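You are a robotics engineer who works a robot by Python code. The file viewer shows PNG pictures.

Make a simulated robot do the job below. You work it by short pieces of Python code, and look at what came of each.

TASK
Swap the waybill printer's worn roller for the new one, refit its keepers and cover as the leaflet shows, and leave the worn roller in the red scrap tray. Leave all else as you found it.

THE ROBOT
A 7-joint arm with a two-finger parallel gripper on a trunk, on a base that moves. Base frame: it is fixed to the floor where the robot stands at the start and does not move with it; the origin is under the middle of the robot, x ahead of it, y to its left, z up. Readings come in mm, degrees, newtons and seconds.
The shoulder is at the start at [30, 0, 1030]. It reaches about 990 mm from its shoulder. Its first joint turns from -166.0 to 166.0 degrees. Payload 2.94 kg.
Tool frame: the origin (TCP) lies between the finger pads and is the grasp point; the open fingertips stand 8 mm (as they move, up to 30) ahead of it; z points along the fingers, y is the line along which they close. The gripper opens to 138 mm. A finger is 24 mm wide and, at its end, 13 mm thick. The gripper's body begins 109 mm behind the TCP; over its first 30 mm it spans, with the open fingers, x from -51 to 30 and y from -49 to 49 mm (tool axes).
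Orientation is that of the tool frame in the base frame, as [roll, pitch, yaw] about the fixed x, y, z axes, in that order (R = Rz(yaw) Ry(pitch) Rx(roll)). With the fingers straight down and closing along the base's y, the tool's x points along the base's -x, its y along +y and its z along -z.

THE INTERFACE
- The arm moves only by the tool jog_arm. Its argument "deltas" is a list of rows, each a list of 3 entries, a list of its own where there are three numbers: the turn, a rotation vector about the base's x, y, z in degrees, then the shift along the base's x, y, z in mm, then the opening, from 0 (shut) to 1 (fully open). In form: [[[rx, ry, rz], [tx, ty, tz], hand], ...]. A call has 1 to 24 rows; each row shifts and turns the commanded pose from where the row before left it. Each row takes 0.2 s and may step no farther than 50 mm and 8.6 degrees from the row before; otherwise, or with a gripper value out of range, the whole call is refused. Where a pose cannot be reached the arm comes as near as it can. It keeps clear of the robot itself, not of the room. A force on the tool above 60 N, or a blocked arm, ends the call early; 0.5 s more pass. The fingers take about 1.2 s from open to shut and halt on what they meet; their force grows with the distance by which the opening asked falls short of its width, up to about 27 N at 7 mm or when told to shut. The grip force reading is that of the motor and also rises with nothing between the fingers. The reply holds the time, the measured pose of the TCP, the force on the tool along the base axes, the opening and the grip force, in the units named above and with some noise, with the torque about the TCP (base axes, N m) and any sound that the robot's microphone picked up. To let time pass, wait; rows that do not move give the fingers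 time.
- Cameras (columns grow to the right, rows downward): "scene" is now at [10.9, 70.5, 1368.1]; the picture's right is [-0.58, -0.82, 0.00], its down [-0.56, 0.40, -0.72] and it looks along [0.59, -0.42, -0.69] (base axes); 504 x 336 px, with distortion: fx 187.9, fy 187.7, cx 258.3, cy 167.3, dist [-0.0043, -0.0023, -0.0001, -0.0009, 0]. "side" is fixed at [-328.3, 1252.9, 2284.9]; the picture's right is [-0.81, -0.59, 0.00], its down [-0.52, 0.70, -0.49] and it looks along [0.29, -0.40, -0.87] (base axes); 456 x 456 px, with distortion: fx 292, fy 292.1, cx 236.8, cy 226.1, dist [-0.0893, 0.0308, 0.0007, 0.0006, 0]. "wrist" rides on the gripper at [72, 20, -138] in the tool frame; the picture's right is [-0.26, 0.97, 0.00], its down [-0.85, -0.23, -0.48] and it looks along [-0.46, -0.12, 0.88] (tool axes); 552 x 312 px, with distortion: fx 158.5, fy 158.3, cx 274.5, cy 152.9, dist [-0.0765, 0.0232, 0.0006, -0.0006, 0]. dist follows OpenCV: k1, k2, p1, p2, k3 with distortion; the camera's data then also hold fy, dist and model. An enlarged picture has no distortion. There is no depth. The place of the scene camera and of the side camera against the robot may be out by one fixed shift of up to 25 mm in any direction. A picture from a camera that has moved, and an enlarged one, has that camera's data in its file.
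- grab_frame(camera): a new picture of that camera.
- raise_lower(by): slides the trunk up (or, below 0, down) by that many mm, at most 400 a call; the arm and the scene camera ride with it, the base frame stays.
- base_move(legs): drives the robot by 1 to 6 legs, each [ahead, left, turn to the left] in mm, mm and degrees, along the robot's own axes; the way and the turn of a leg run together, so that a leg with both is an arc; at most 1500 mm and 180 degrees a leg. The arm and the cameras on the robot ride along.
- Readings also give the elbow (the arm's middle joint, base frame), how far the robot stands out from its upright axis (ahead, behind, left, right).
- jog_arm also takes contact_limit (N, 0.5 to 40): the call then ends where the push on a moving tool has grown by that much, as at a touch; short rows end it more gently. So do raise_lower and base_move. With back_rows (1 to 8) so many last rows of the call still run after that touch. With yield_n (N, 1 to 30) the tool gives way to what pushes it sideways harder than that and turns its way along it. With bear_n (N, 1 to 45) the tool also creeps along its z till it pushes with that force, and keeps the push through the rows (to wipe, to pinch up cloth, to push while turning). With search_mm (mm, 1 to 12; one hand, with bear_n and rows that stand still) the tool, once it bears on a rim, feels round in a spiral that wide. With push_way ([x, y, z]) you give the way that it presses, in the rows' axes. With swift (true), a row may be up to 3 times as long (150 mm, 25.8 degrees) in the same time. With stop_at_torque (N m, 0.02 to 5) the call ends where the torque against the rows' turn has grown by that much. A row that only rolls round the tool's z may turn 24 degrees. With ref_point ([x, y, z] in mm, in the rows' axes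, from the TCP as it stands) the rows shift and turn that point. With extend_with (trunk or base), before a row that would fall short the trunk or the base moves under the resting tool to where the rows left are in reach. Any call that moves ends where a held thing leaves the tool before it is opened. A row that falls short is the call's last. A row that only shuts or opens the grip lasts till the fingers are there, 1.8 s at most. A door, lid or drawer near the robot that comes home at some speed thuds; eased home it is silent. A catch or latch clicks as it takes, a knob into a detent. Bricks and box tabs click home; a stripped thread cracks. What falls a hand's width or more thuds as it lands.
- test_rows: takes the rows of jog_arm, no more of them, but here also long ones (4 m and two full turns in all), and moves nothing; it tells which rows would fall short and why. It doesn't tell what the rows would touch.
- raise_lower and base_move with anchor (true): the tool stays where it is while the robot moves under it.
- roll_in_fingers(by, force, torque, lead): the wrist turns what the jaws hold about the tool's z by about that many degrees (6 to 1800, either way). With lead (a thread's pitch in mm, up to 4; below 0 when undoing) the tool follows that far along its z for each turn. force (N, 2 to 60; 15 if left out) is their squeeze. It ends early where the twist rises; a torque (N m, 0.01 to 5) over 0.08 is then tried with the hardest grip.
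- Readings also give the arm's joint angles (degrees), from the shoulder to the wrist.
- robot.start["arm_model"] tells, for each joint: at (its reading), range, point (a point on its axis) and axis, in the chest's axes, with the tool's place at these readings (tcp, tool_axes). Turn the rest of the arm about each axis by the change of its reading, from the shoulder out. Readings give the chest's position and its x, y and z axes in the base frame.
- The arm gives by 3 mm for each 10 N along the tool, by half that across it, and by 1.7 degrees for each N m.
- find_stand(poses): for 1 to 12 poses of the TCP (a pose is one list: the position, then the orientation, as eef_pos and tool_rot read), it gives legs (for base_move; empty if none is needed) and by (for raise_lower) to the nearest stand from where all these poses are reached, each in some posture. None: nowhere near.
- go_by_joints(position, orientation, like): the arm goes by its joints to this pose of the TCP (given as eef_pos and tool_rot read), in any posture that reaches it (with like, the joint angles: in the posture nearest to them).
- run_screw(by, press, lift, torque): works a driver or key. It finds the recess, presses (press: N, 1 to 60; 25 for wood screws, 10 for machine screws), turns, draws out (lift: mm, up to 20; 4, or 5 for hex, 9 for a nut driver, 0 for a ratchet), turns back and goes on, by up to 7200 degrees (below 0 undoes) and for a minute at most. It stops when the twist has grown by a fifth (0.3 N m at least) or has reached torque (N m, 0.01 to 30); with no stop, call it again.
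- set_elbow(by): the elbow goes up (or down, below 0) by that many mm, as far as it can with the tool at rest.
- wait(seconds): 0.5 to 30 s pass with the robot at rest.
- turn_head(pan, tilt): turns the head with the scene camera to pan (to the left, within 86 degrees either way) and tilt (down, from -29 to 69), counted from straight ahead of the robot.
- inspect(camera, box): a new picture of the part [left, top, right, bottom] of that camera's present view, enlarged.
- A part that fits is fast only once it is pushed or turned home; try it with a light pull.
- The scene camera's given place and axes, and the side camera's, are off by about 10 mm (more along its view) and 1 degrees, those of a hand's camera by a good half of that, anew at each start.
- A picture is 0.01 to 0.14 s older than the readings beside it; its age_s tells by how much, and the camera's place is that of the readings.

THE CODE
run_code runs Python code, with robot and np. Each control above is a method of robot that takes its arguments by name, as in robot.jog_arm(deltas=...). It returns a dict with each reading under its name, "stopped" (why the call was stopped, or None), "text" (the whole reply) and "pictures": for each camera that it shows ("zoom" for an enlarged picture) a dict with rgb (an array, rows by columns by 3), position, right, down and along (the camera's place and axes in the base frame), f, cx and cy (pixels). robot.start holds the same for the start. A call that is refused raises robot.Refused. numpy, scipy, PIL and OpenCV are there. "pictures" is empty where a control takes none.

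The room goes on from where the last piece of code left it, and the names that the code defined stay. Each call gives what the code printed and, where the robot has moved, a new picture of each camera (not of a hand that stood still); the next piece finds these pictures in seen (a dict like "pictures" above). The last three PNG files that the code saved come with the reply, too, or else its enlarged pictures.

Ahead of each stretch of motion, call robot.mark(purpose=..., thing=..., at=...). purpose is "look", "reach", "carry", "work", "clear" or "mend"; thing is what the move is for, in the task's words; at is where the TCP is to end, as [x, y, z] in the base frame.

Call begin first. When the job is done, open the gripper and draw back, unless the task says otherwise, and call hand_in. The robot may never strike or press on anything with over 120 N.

Request:
begin()

```text
The code runs in /workdir/runs/start0.
t: 0.0
eef_pos: [215.9, -280.1, 1024.2]
tool_rot: [179.9, -0.1, 180.0]
wrist_force: [-0.6, 0.1, -0.1]
moment: [-0.02, -0.01, 0.04]
opening: 137.9
grip_force: 0.0
joint angles: [12.0, -7.8, -40.7, 117.1, -5.4, 68.9, -50.5]
elbow: [3.9, -16.1, 1391.3]
trunk travel left (down, up): [-250.0, 204.0]
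robot x, y, heading: [-1.9, -2.3, -0.1]
stands out: [283.0, 283.0, 283.0, 373.0]
chest position: [-0.2, -0.7, 1029.6]
chest axes: [[1.0, 0.0, 0.0], [0.0, 1.0, 0.0], [0.0, 0.0, 1.0]]
head pan, tilt: [-35.4, 43.6]
at 0 s; pictures: scene, wrist, side
```

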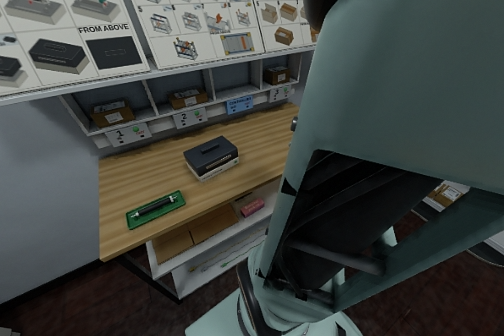

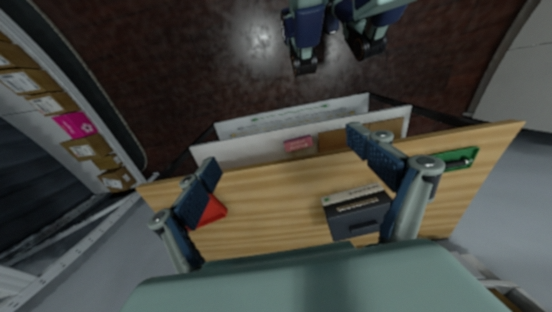

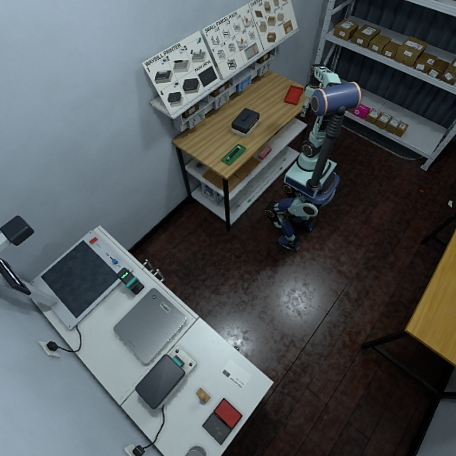

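```python
print(robot.start.keys())
print(robot.start['arm_model'])
for k,v in robot.start['pictures'].items():
    print(k,{a:b for a,b in v.items() if a!='rgb'})
r=robot.inspect(camera='side',box=[135,20,235,120])
r=robot.inspect(camera='scene',box=[0,0,160,107])
r=robot.inspect(camera='scene',box=[165,120,265,190])
```

```text
dict_keys(['stopped', 'text', 't', 'eef_pos', 'tool_rot', 'wrist_force', 'moment', 'opening', 'grip_force', 'joint angles', 'elbow', 'trunk travel left (down, up)', 'robot x, y, heading', 'stands out', 'chest position', 'chest axes', 'head pan, tilt', 'pictures', 'arm_model'])
{'at': [12.03, -7.78, -40.68, 117.12, -5.43, 68.88, -50.49], 'range': [[-164.0, 164.0], [-84.0, 118.0], [-147.0, 147.0], [2.0, 147.0], [-164.0, 164.0], [-115.0, 115.0], [-172.0, 172.0]], 'point': [[30.0, 0.0, -140.0], [30.0, 0.0, 0.0], [15.7, 3.0, 107.0], [2.8, -17.0, 360.2], [74.6, -109.1, 351.6], [215.9, -280.4, 265.8], [215.9, -280.4, 195.8]], 'axis': [[0.0, 0.0, -1.0], [0.2085, 0.978, 0.0], [-0.1323, 0.0282, 0.9908], [0.7897, 0.6071, 0.0882], [0.5935, -0.7197, -0.3603], [0.7715, 0.6362, 0.0], [-0.0001, 0.0, -1.0]], 'slides': [False, False, False, False, False, False, False], 'tcp': [215.9, -280.4, -6.2], 'tool_axes': [[-1.0, 0.0, 0.0001], [0.0, 1.0, 0.0], [-0.0001, 0.0, -1.0]]}
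scene {'position': array([  10.9,   70.5, 1368.1]), 'right': array([-0.5788, -0.8155,  0.    ]), 'down': array([-0.5626,  0.3993, -0.7239]), 'along': array([ 0.5904, -0.419 , -0.6899]), 'f': 187.9, 'cx': 258.3, 'cy': 167.3, 'fy': 187.7, 'dist': array([-0.0043, -0.0023, -0.0001, -0.0009,  0.    ]), 'model': 'radial', 'age_s': 0.118}
wrist {'position': array([ 142.9, -260.3, 1161.4]), 'right': array([0.2609, 0.9654, 0.0016]), 'down': array([ 0.8486, -0.2301,  0.4764]), 'along': array([ 0.4602, -0.123 , -0.8792]), 'f': 158.5, 'cx': 274.5, 'cy': 152.9, 'fy': 158.3, 'dist': array([-0.0765,  0.0232,  0.0006, -0.0006,  0.    ]), 'model': 'radial', 'age_s': 0.122}
side {'position': array([-328.3, 1252.9, 2284.9]), 'right': array([-0.8059, -0.5921,  0.    ]), 'down': array([-0.516 ,  0.7023, -0.4905]), 'along': array([ 0.2904, -0.3953, -0.8714]), 'f': 292.0, 'cx': 236.8, 'cy': 226.1, 'fy': 292.1, 'dist': array([-0.0893,  0.0308,  0.0007,  0.0006,  0.    ]), 'model': 'radial', 'age_s': 0.109}
at 0 s; pictures: 002_zoom.png, 003_zoom.png, 004_zoom.png
```

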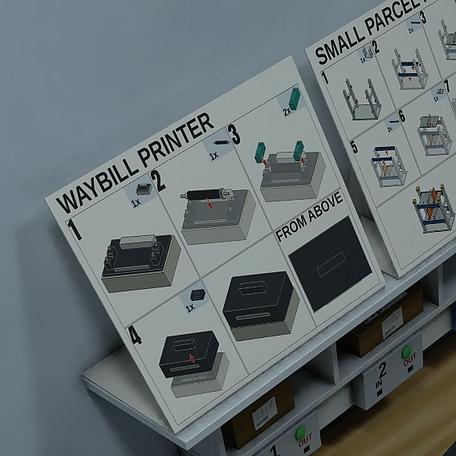

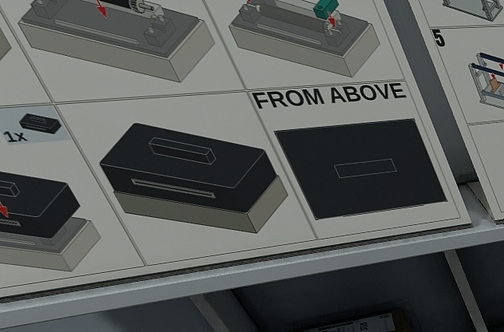

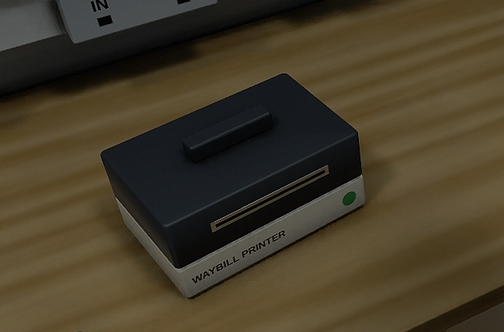

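```python
from PIL import Image
def save(p,name,s=1):
    im=Image.fromarray(np.asarray(p['rgb']).astype(np.uint8))
    if s!=1: im=im.resize((int(im.width*s),int(im.height*s)),Image.LANCZOS)
    im.save(name)
def zoom(cam,box,name=None,s=2):
    r=robot.inspect(camera=cam,box=box)
    p=r['pictures']['zoom']
    if name: save(p,name,s)
    return p
z1=zoom('side',[150,35,215,100],'a.png')
z2=zoom('scene',[115,180,199,236],'b.png')
z3=zoom('scene',[40,0,124,56],'c.png')
print({a:b for a,b in z2.items() if a!='rgb'})
```

```text
{'position': array([  10.9,   70.5, 1368.1]), 'right': array([-0.5788, -0.8155,  0.    ]), 'down': array([-0.5626,  0.3993, -0.7239]), 'along': array([ 0.5904, -0.419 , -0.6899]), 'f': 1107.3, 'cx': 849.7, 'cy': -75.1, 'age_s': 0.118}
at 0 s; pictures: a.png, b.png, c.png
```

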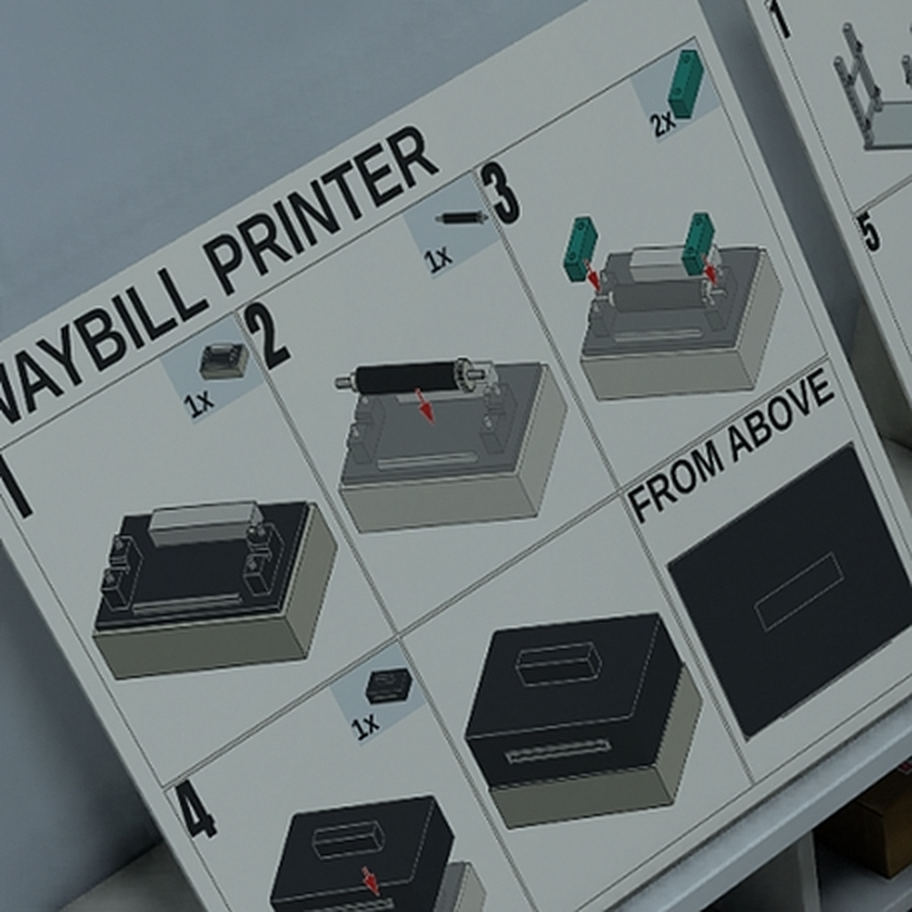

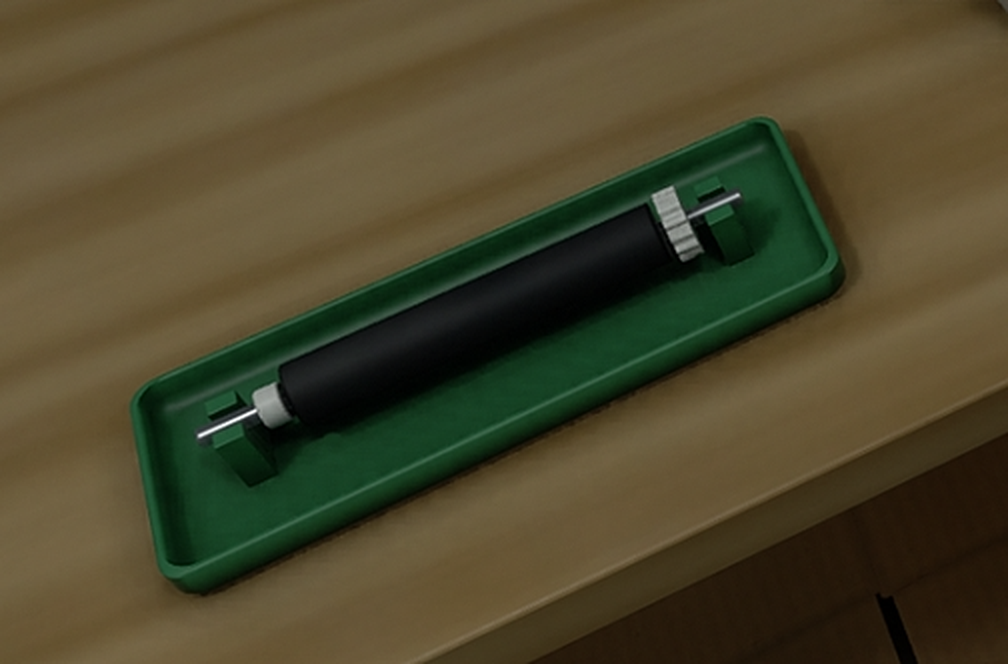

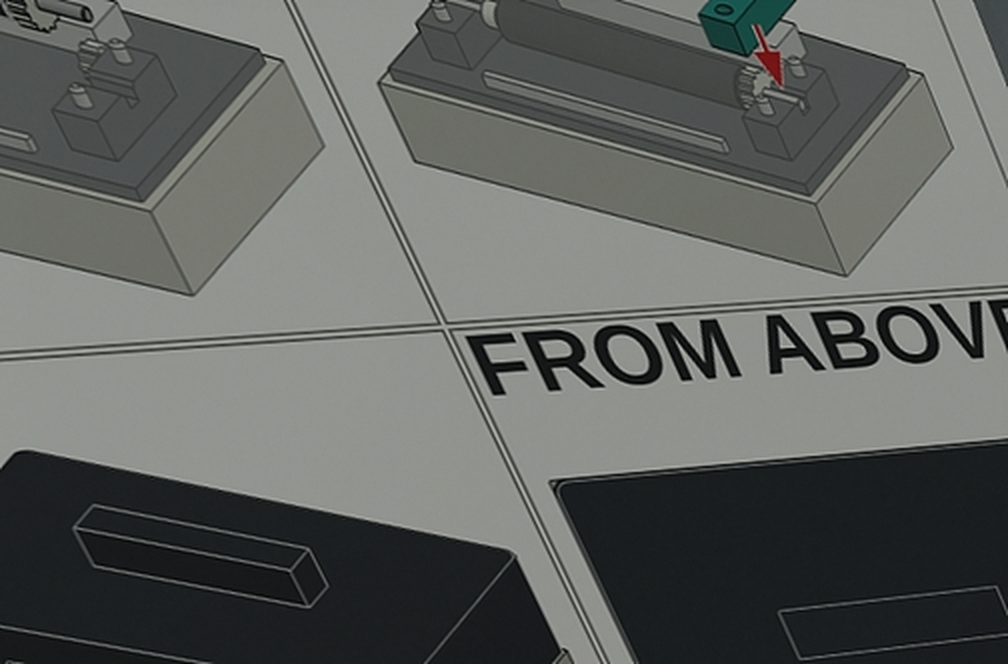

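```python
import cv2
from scipy.spatial.transform import Rotation as Rot
def ray(p,u,v):
    fx=p['f']; fy=p.get('fy',fx)
    if 'dist' in p and p['dist'] is not None:
        K=np.array([[fx,0,p['cx']],[0,fy,p['cy']],[0,0,1]])
        xy=cv2.undistortPointsIter(np.array([[[u,v]]],float),K,np.array(p['dist'],float),None,None,(3,100,1e-9))[0,0]
    else: xy=np.array([(u-p['cx'])/fx,(v-p['cy'])/fy])
    d=xy[0]*np.array(p['right'])+xy[1]*np.array(p['down'])+np.array(p['along'])
    return np.array(p['position'],float),d/np.linalg.norm(d)
def proj(p,X):
    X=np.atleast_2d(X).astype(float)-np.array(p['position'])
    R=np.array([p['right'],p['down'],p['along']])
    c=X@R.T
    fx=p['f']; fy=p.get('fy',fx)
    K=np.array([[fx,0,p['cx']],[0,fy,p['cy']],[0,0,1]])
    d=np.array(p['dist'],float) if 'dist' in p else np.zeros(5)
    return cv2.projectPoints(c,np.zeros(3),np.zeros(3),K,d)[0][:,0]
def onz(p,u,v,z):
    o,d=ray(p,u,v); return o+d*(z-o[2])/d[2]
def tri(*obs):
    A=np.zeros((3,3));b=np.zeros(3);rs=[]
    for p,u,v in obs:
        o,d=ray(p,u,v);M=np.eye(3)-np.outer(d,d);A+=M;b+=M@o;rs.append((o,M))
    X=np.linalg.solve(A,b)
    return X,[round(float(np.linalg.norm(M@(X-o))),1) for o,M in rs]
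np.set_printoptions(precision=1,suppress=True)
zs=zoom('side',[208,95,284,171],'a.png')
zc=zoom('scene',[170,125,254,181],'b.png')
zw=zoom('wrist',[310,175,402,245],'c.png')
print(zs['rgb'].shape,zc['rgb'].shape,zw['rgb'].shape)
```

```text
(456, 456, 3) (332, 504, 3) (315, 552, 3)
at 0 s; pictures: a.png, b.png, c.png
```

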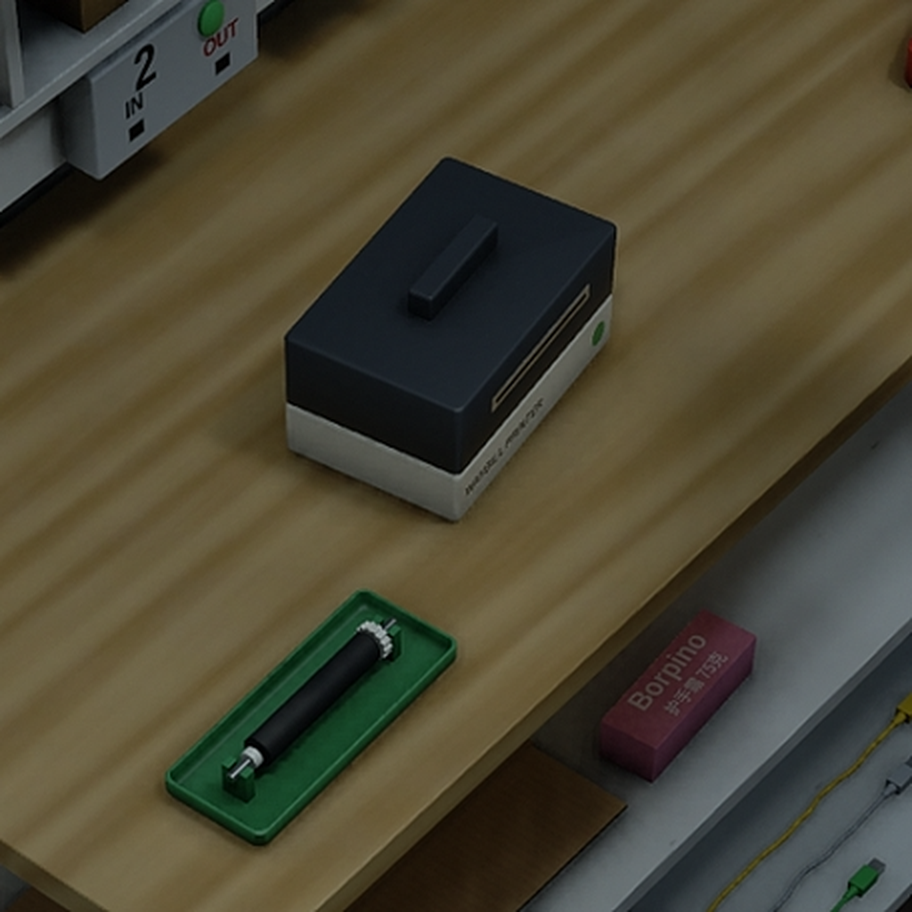

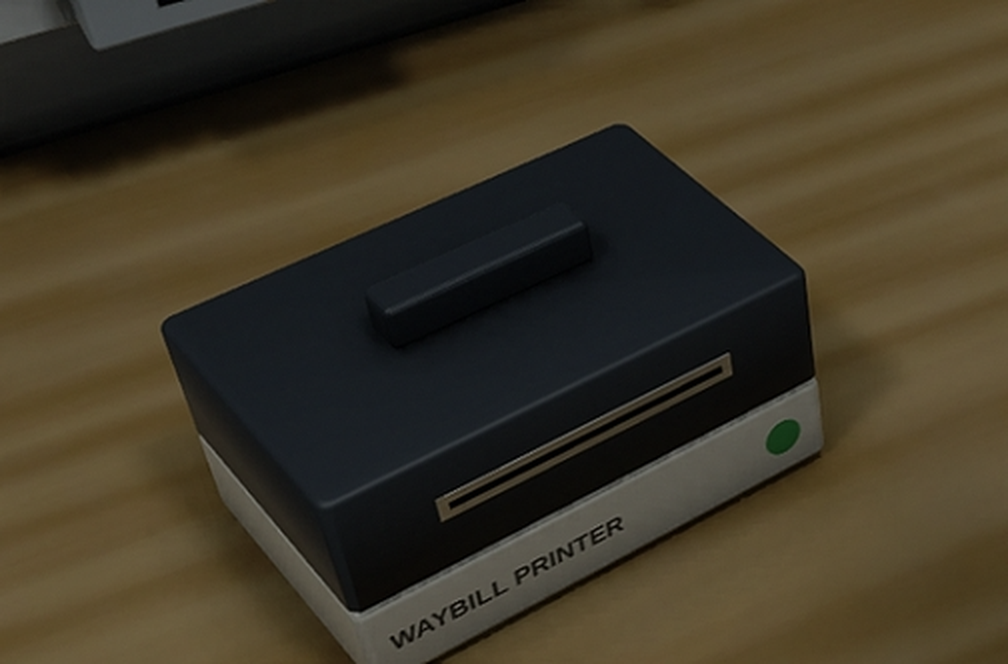

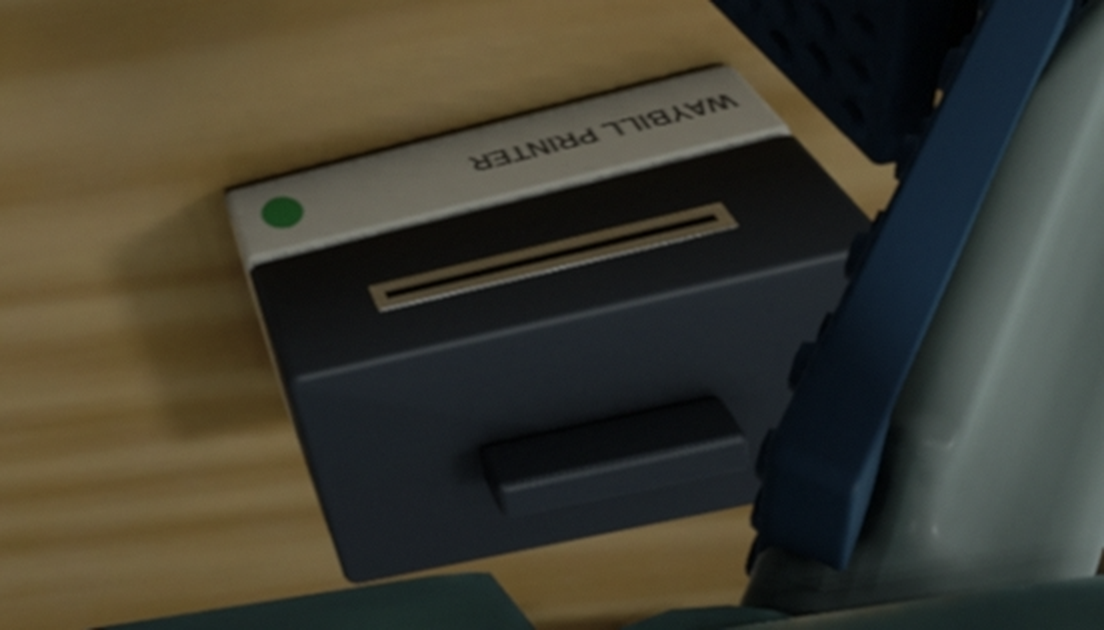

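```python
def H(p,u,v,s=2): return (p,(u+.5)/s-.5,(v+.5)/s-.5)
pts={'green':[(zs,598,333),(zc,783,437),(zw,282,212)],
'slotL_top':[(zs,493,398),(zc,437,499),(zw,738,226)],
'slotR_top':[(zs,590,285),(zc,731,353),(zw,381,312)],
'FRtop':[(zs,616,224),(zc,805,270),(zw,297,379)],
'FLtop':[(zs,460,411),(zc,323,506)],
'BLtop':[(zs,285,339),(zc,161,322)],
'BRtop':[(zs,447,155),(zc,622,121),(zw,348,584)],
'FRbot':[(zc,824,453),(zw,226,189)],
'FLbot':[(zs,456,521),(zw,724,64)],
'hFL':[(zs,430,300),(zc,386,314),(zw,745,438)],
'hFR':[(zs,497,224),(zc,586,224),(zw,502,488)],
}
for k,o in pts.items():
    print(k,tri(*[H(*a) for a in o]), tri(*[H(*a) for a in o[-2:]]) if len(o)==3 else '')
print('roller',tri(H(zs,231,776),H(z2,198,438)),tri(H(zs,394,622),H(z2,742,196)))
zs2=zoom('side',[262,60,338,136],'a.png')
zw2=zoom('wrist',[130,150,270,260],'b.png')
save(robot.start['pictures']['side'],'c.png',2.5)
```

```text
green (array([ 544.6, -198.1,  820. ]), [6.0, 14.7, 19.9]) (array([ 547.9, -197.3,  813.3]), [17.2, 17.2])
slotL_top (array([534.5, -67.8, 868.7]), [5.6, 14.1, 19.1]) (array([536.1, -66.1, 864. ]), [16.5, 16.5])
slotR_top (array([ 543.2, -180.5,  869.3]), [5.8, 14.1, 18.9]) (array([ 547.5, -179.6,  862.5]), [16.3, 16.3])
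FRtop (array([ 548.5, -214.4,  886.5]), [7.6, 14.0, 20.6]) (array([ 552.5, -213.3,  879.2]), [17.1, 17.1])
FLtop (array([534.3, -29.7, 899.1]), [3.7, 3.7]) 
BLtop (array([653.5, -20.2, 896.6]), [3.7, 3.7]) 
BRtop (array([ 670.6, -207. ,  883.3]), [7.7, 14.3, 20.2]) (array([ 682. , -206.3,  872.6]), [16.8, 16.8])
FRbot (array([ 547.8, -213.7,  797. ]), [17.1, 17.1]) 
FLbot (array([529.5, -34.8, 794.1]), [11.9, 11.9]) 
hFL (array([592. , -81.5, 900.8]), [6.3, 13.4, 18.8]) (array([595.9, -79.3, 894.8]), [15.9, 15.9])
hFR (array([ 597.7, -157.3,  901.2]), [6.9, 13.6, 19.3]) (array([ 603.6, -155.7,  893.7]), [16.2, 16.2])
roller (array([516.6, 218.7, 825.8]), [5.2, 5.2]) (array([510.1,  69.5, 828.5]), [5.2, 5.2])
at 0 s; pictures: a.png, b.png, c.png
```

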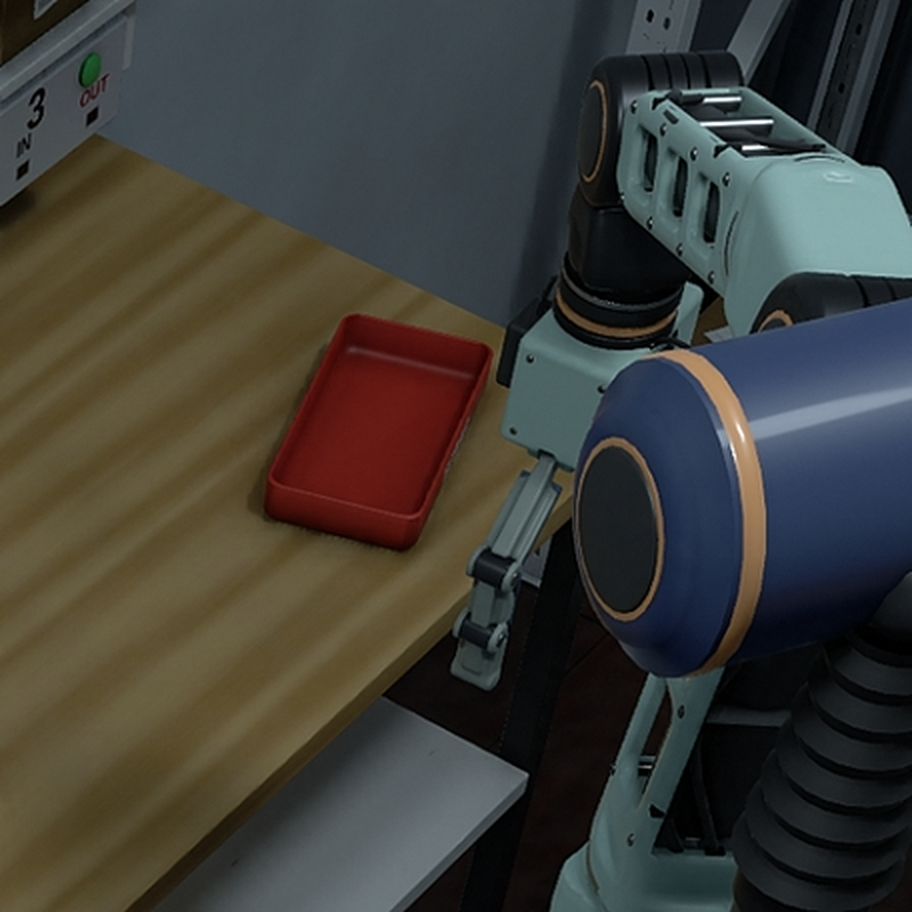

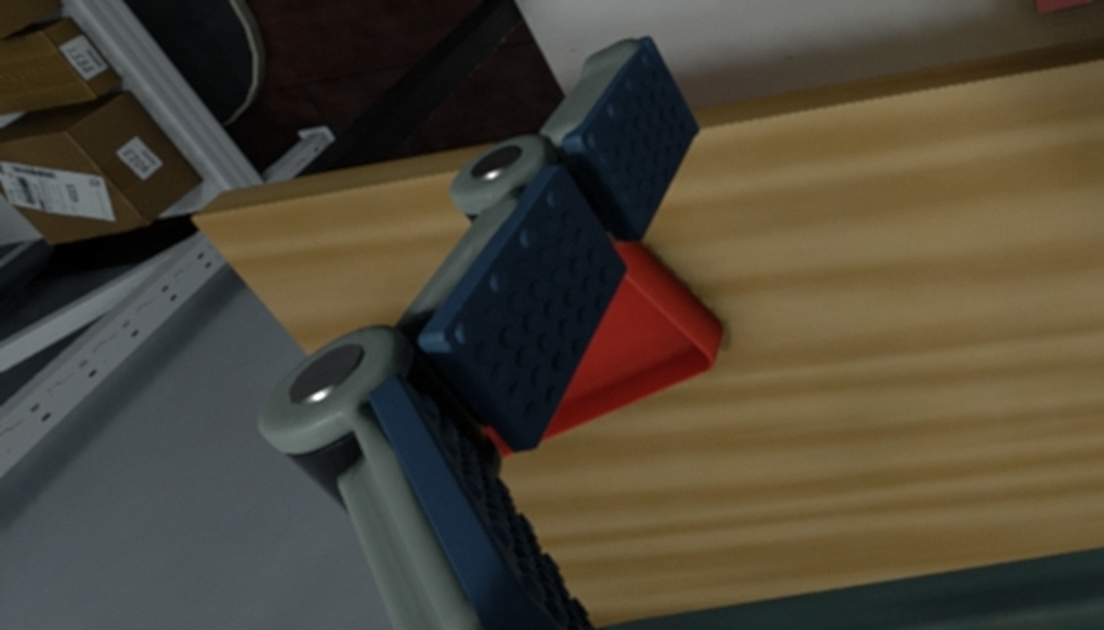

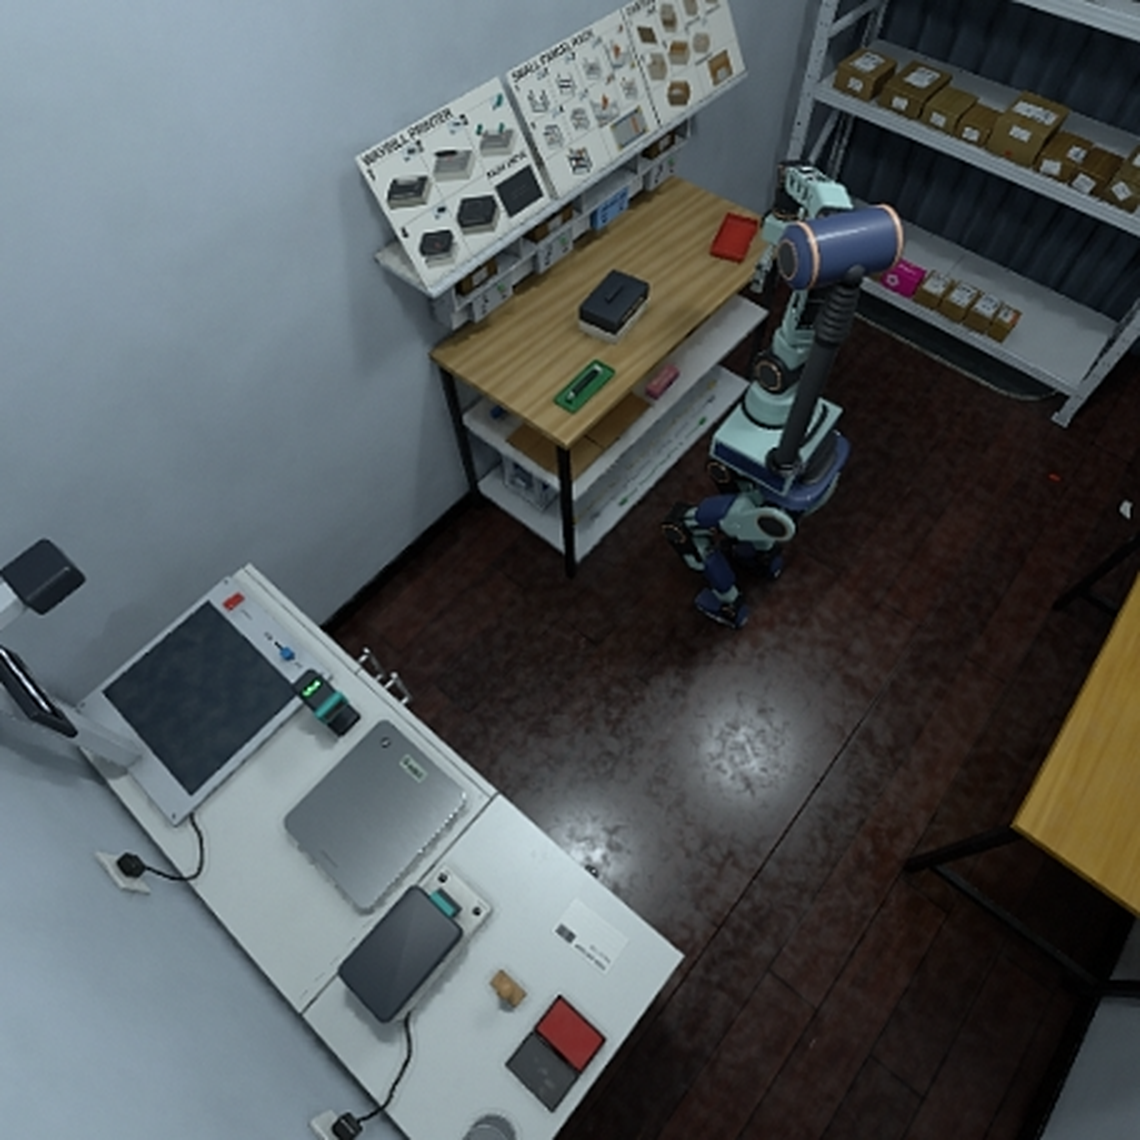

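```python
S=robot.start['pictures']
print('red BL rim',tri(H(zs2,268,483),H(zw2,712,368)))
for z in (800,820):
    print(z,[onz(*H(zs2,u,v),z) for u,v in [(268,483),(418,520),(494,345),(348,313)]])
print('table FL',tri(H(S['side'],567,442,2.5),(S['scene'],100,258),(S['wrist'],526,122)))
print('table BL',tri(H(S['side'],431,353,2.5),(S['scene'],99,160)))
print('table FR',onz(*H(zw2,192,216),790), 'BR', onz(*H(zs2,98,133),790))
print('shelf',tri(H(S['side'],432,293,2.5),(S['scene'],1,99)))
for pos in [(600,-120,900),(600,-120,1000),(515,145,815),(540,-620,820),(600,-340,860),(680,130,860)]:
    print(pos, robot.find_stand(poses=[[list(pos),[180,0,180]]]))
```

```text
red BL rim (array([ 525.5, -534. ,  817.1]), [12.2, 12.2])
800 [array([ 546.4, -572.1,  800. ]), array([ 442.8, -599.9,  800. ]), array([ 495.6, -796.8,  800. ]), array([ 598.6, -766.3,  800. ])]
820 [array([ 534.6, -547.5,  820. ]), array([ 432.5, -575. ,  820. ]), array([ 484.5, -769.2,  820. ]), array([ 586.2, -739.1,  820. ])]
table FL (array([434.3, 321.7, 797.8]), [4.7, 14.5, 19.1])
table BL (array([947.8, 291.5, 803. ]), [3.3, 3.3])
table FR [ 344.5 -775.3  790. ] BR [ 870.1 -854.6  790. ]
shelf (array([ 795.7,  357.6, 1148.6]), [14.7, 14.7])
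Traceback (most recent call last):
  File "code5", line 10, in <module>
    print(pos, robot.find_stand(poses=[[list(pos),[180,0,180]]]))
               ~~~~~~~~~~~~~~~~^^^^^^^^^^^^^^^^^^^^^^^^^^^^^^^^^
Refused: a pose must be a list of 6 entries
at 0 s; pictures: none, as the robot has not moved
```

```python
for pos in [(600,-120,900),(600,-120,1000),(515,145,815),(510,-640,820),(600,-340,860),(680,130,860)]:
    r=robot.find_stand(poses=[list(pos)+[180,0,180]])
    print(pos, r['text'])
```

```text
(600, -120, 900) legs: [[75.0, 0.0, 0.0]]
by: 0.0
(600, -120, 1000) legs: [[75.0, 0.0, 0.0]]
by: 0.0
(515, 145, 815) legs: []
by: 0.0
(510, -640, 820) legs: [[75.0, -300.0, 0.0]]
by: 0.0
(600, -340, 860) legs: [[75.0, -75.0, 0.0]]
by: 0.0
(680, 130, 860) legs: [[75.0, 75.0, 0.0]]
by: 100.0
at 0 s; pictures: scene, wrist, side
```

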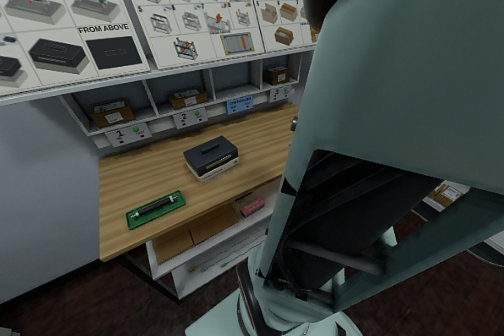

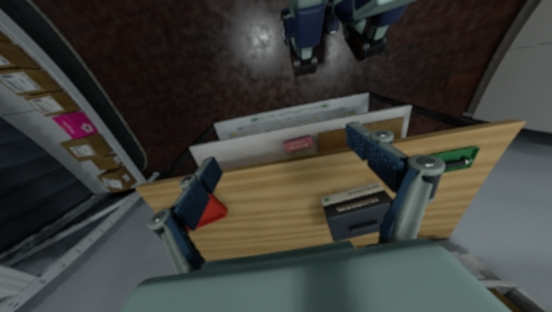

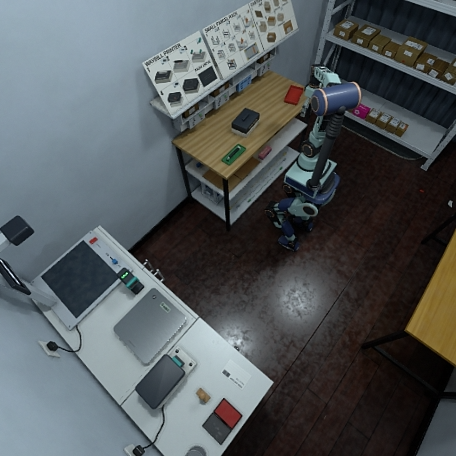

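```python
zl=zoom('side',[183,36,213,66],'a.png')
zl2=zoom('scene',[0,0,84,56],'b.png')
zl3=zoom('scene',[0,45,84,101],'c.png')
AM=robot.start['arm_model']
def fk(q):
    T=np.eye(4)
    pts=[]
    for i in range(7):
        a=np.array(AM['axis'][i]);a/=np.linalg.norm(a);p=np.array(AM['point'][i])
        pts.append(T[:3,:3]@p+T[:3,3])
        R=Rot.from_rotvec(a*np.radians(q[i]-AM['at'][i])).as_matrix()
        M=np.eye(4);M[:3,:3]=R;M[:3,3]=p-R@p
        T=T@M
    return T[:3,:3]@np.array(AM['tcp'])+T[:3,3], T[:3,:3]@np.array(AM['tool_axes']).T, pts
from scipy.optimize import least_squares
def ik(pos,R,chest,q0):
    lo,hi=np.array(AM['range']).T
    def f(q):
        p,Rq,_=fk(q)
        return np.r_[p+chest-pos,300*Rot.from_matrix(Rq@R.T).as_rotvec(),0.02*(q-q0)]
    s=least_squares(f,np.clip(q0,lo+1,hi-1),bounds=(lo,hi))
    return s.x,np.linalg.norm(s.fun[:6]),fk(s.x)[2][3]+chest
def RY(yaw): return Rot.from_euler('xyz',[180,0,yaw],degrees=True).as_matrix()
q0=np.array(AM['at'])
for yaw in (90,270):
  for pos in [(600,-120,900),(600,-120,1000),(515,145,815),(510,-650,820),(600,-370,860)]:
    print(yaw,pos,ik(np.array(pos),RY(yaw),np.array([45,-200,1030]),q0))
```

```text
90 (600, -120, 900) (array([-36.9,  36.6, -40.8,  90.2,  26. ,  63. ,  79.7]), np.float64(0.016858265372521615), array([ 276.7,  -76.5, 1303.6]))
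90 (600, -120, 1000) (array([-35.9,  30.3, -40.5,  81.2,  19.8,  75.6,  84.5]), np.float64(0.01663593025381891), array([ 253.4,  -98.1, 1327.6]))
90 (515, 145, 815) (array([-62.6,  47.2, -37.4,  87. ,  32.2,  56.8, 106.2]), np.float64(0.02207692219588841), array([ 223.6,   41.5, 1254.5]))
90 (510, -650, 820) (array([ 27.8,  55.7, -34.5,  67.3,  30.9,  65.7,  27.2]), np.float64(0.019348415273499855), array([ 343.1, -363.5, 1209.4]))
90 (600, -370, 860) (array([ -8.3,  42.8, -39.7,  87.3,  29.8,  60.9,  51.4]), np.float64(0.014082247659785448), array([ 339.1, -183.5, 1276.5]))
270 (600, -120, 900) (array([-11.5,  30.7,  -3.9,  90.2,   2.3,  59.2, -83.1]), np.float64(0.0066502046078752396), array([ 284.4, -159.9, 1322.1]))
270 (600, -120, 1000) (array([-13.4,  25.7,  -6.8,  81.2,   3.1,  73.3, -83.6]), np.float64(0.008974399839988581), array([ 257.3, -160.6, 1339.8]))
270 (515, 145, 815) (array([-38.4,  41.4,  -0.4,  87. ,   0.3,  51.6, -52.1]), np.float64(0.006708993498786965), array([ 281.8,  -36.7, 1277.6]))
270 (510, -650, 820) (array([  43.6,   51.3,   -4.3,   67.3,    3.8,   61.6, -138.1]), np.float64(0.017783010270630267), array([ 292. , -410.3, 1228.7]))
270 (600, -370, 860) (array([  14.8,   36.7,   -4.6,   87.2,    3.3,   56.2, -110.3]), np.float64(0.010296473662452494), array([ 308.6, -264.5, 1298.4]))
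at 0 s; pictures: a.png, b.png, c.png
```

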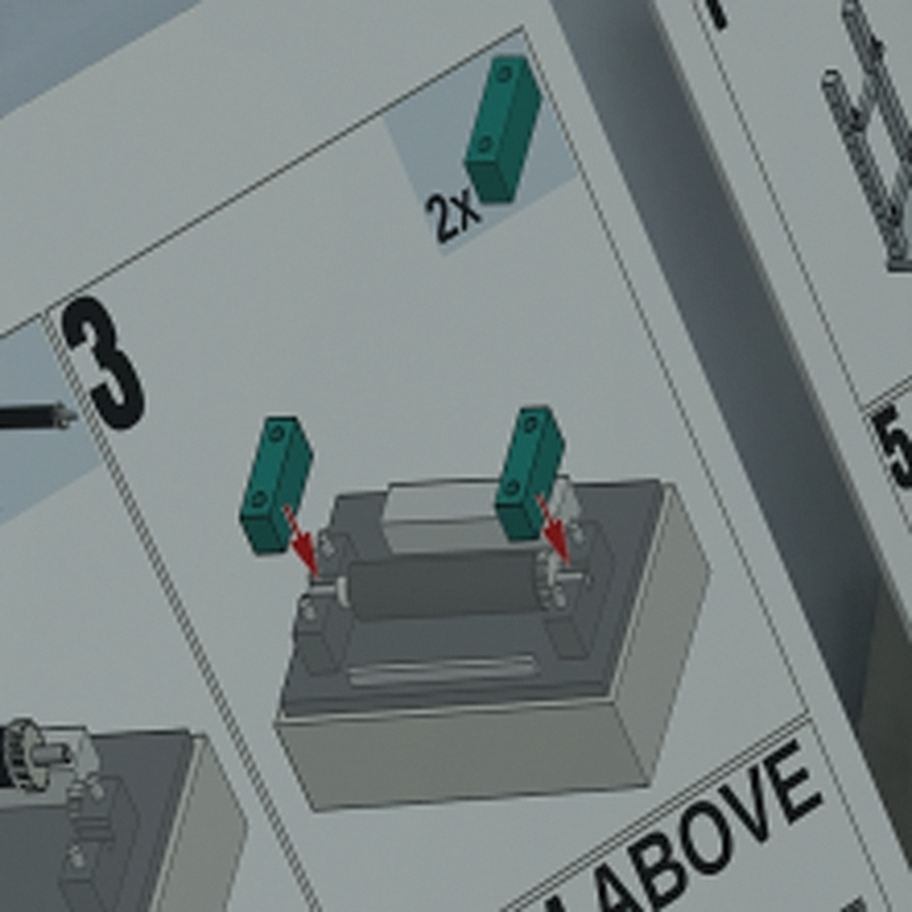

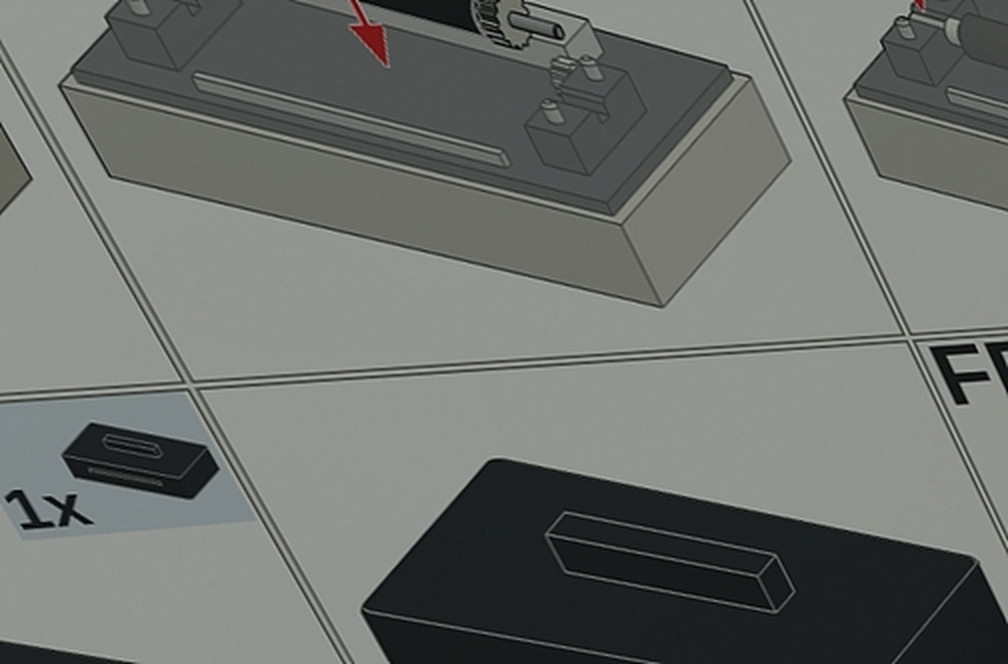

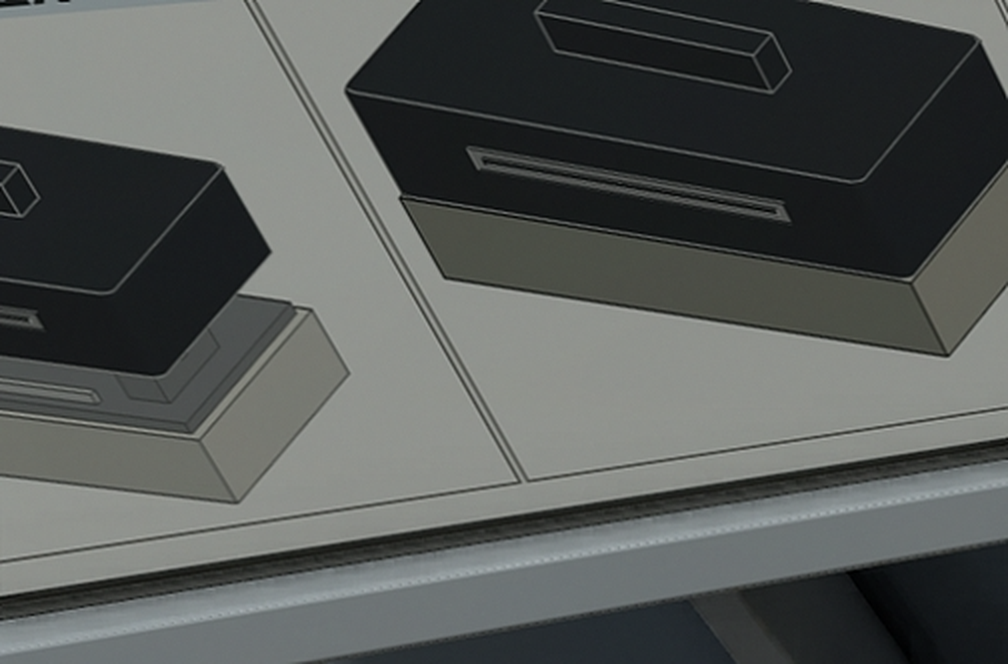

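```python
LOG=[]
def rep(r):
    global last
    last=r
    print('t',r['t'],'pos',r['eef_pos'],'rot',r['tool_rot'],'F',r['wrist_force'],'M',r['moment'],'open',r['opening'],'grip',r['grip_force'],'stop',r['stopped'])
    return r
robot.mark(purpose='reach',thing='printer cover',at=[261,-480,1024])
r=rep(robot.base_move(legs=[[45,-200,0]]))
print(r['text'])
```

```text
t 2.5 pos [261.7, -486.5, 1024.0] rot [179.9, -0.1, -179.9] F [0.1, 0.5, 0.1] M [-0.01, 0.0, -0.01] open 137.9 grip 0.1 stop None
t: 2.5
eef_pos: [261.7, -486.5, 1024.0]
tool_rot: [179.9, -0.1, -179.9]
wrist_force: [0.1, 0.5, 0.1]
moment: [-0.01, 0.0, -0.01]
opening: 137.9
grip_force: 0.1
joint angles: [12.0, -7.8, -40.7, 117.1, -5.4, 68.9, -50.5]
elbow: [47.3, -224.5, 1389.6]
trunk travel left (down, up): [-250.0, 204.0]
robot x, y, heading: [42.3, -207.5, 0.0]
stands out: [283.0, 283.0, 283.0, 373.0]
chest position: [44.2, -206.8, 1029.2]
chest axes: [[1.0, 0.0017, -0.0001], [-0.0017, 1.0, -0.0001], [0.0001, 0.0001, 1.0]]
head pan, tilt: [-35.4, 43.6]
at 3 s; pictures: scene, wrist, side
```

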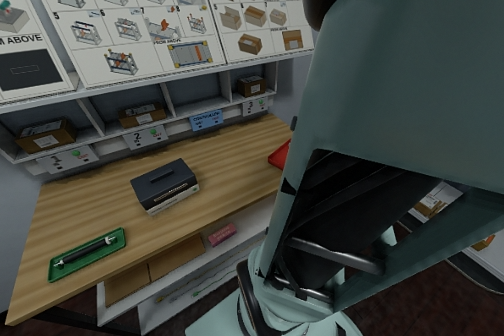

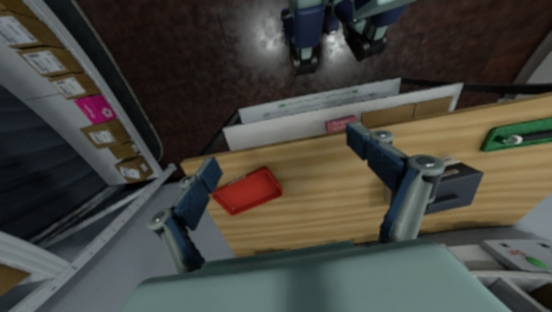

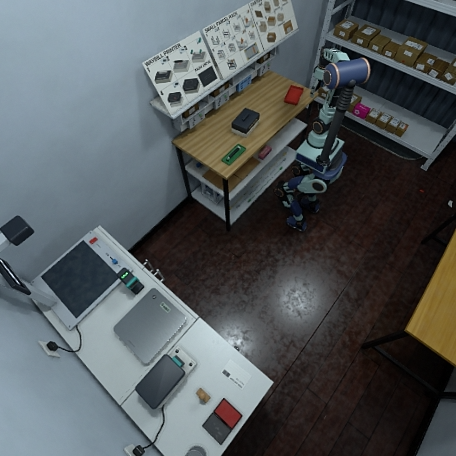

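```python
P={}
def snap(key,cam,box,name=None,s=2):
    r=robot.inspect(camera=cam,box=box)
    p=dict(r['pictures']['zoom']); p['cam']=cam
    p['eef']=np.array(r.get('eef_pos',last['eef_pos']));p['rot']=np.array(r.get('tool_rot',last['tool_rot']))
    P[key]=p
    if name: save(p,name,s)
    return p
for k,p,c in [('s0_pr',zs,'side'),('c0_pr',zc,'scene'),('w0_pr',zw,'wrist'),('c0_ro',z2,'scene'),('s0_red',zs2,'side'),('w0_red',zw2,'wrist')]:
    P[k]=dict(p);P[k]['cam']=c;P[k]['eef']=np.array(robot.start['eef_pos']);P[k]['rot']=np.array(robot.start['tool_rot'])
snap('c1_pr','scene',[118,155,211,217],'a.png')
snap('c1_ro','scene',[42,222,135,284],'b.png')
snap('w1_red','wrist',[195,155,305,225],'c.png')
snap('w1_pr','wrist',[400,140,510,220])
snap('w1_ro','wrist',[460,105,552,165])
r=robot.inspect(camera='wrist',box=[195,155,305,225]);print(r['text'],r.keys())
```

```text
4.35 times; it has an f, cx and cy of its own dict_keys(['stopped', 'text', '4.35 times; it has an f, cx and cy of its own', 'pictures'])
at 3 s; pictures: a.png, b.png, c.png
```

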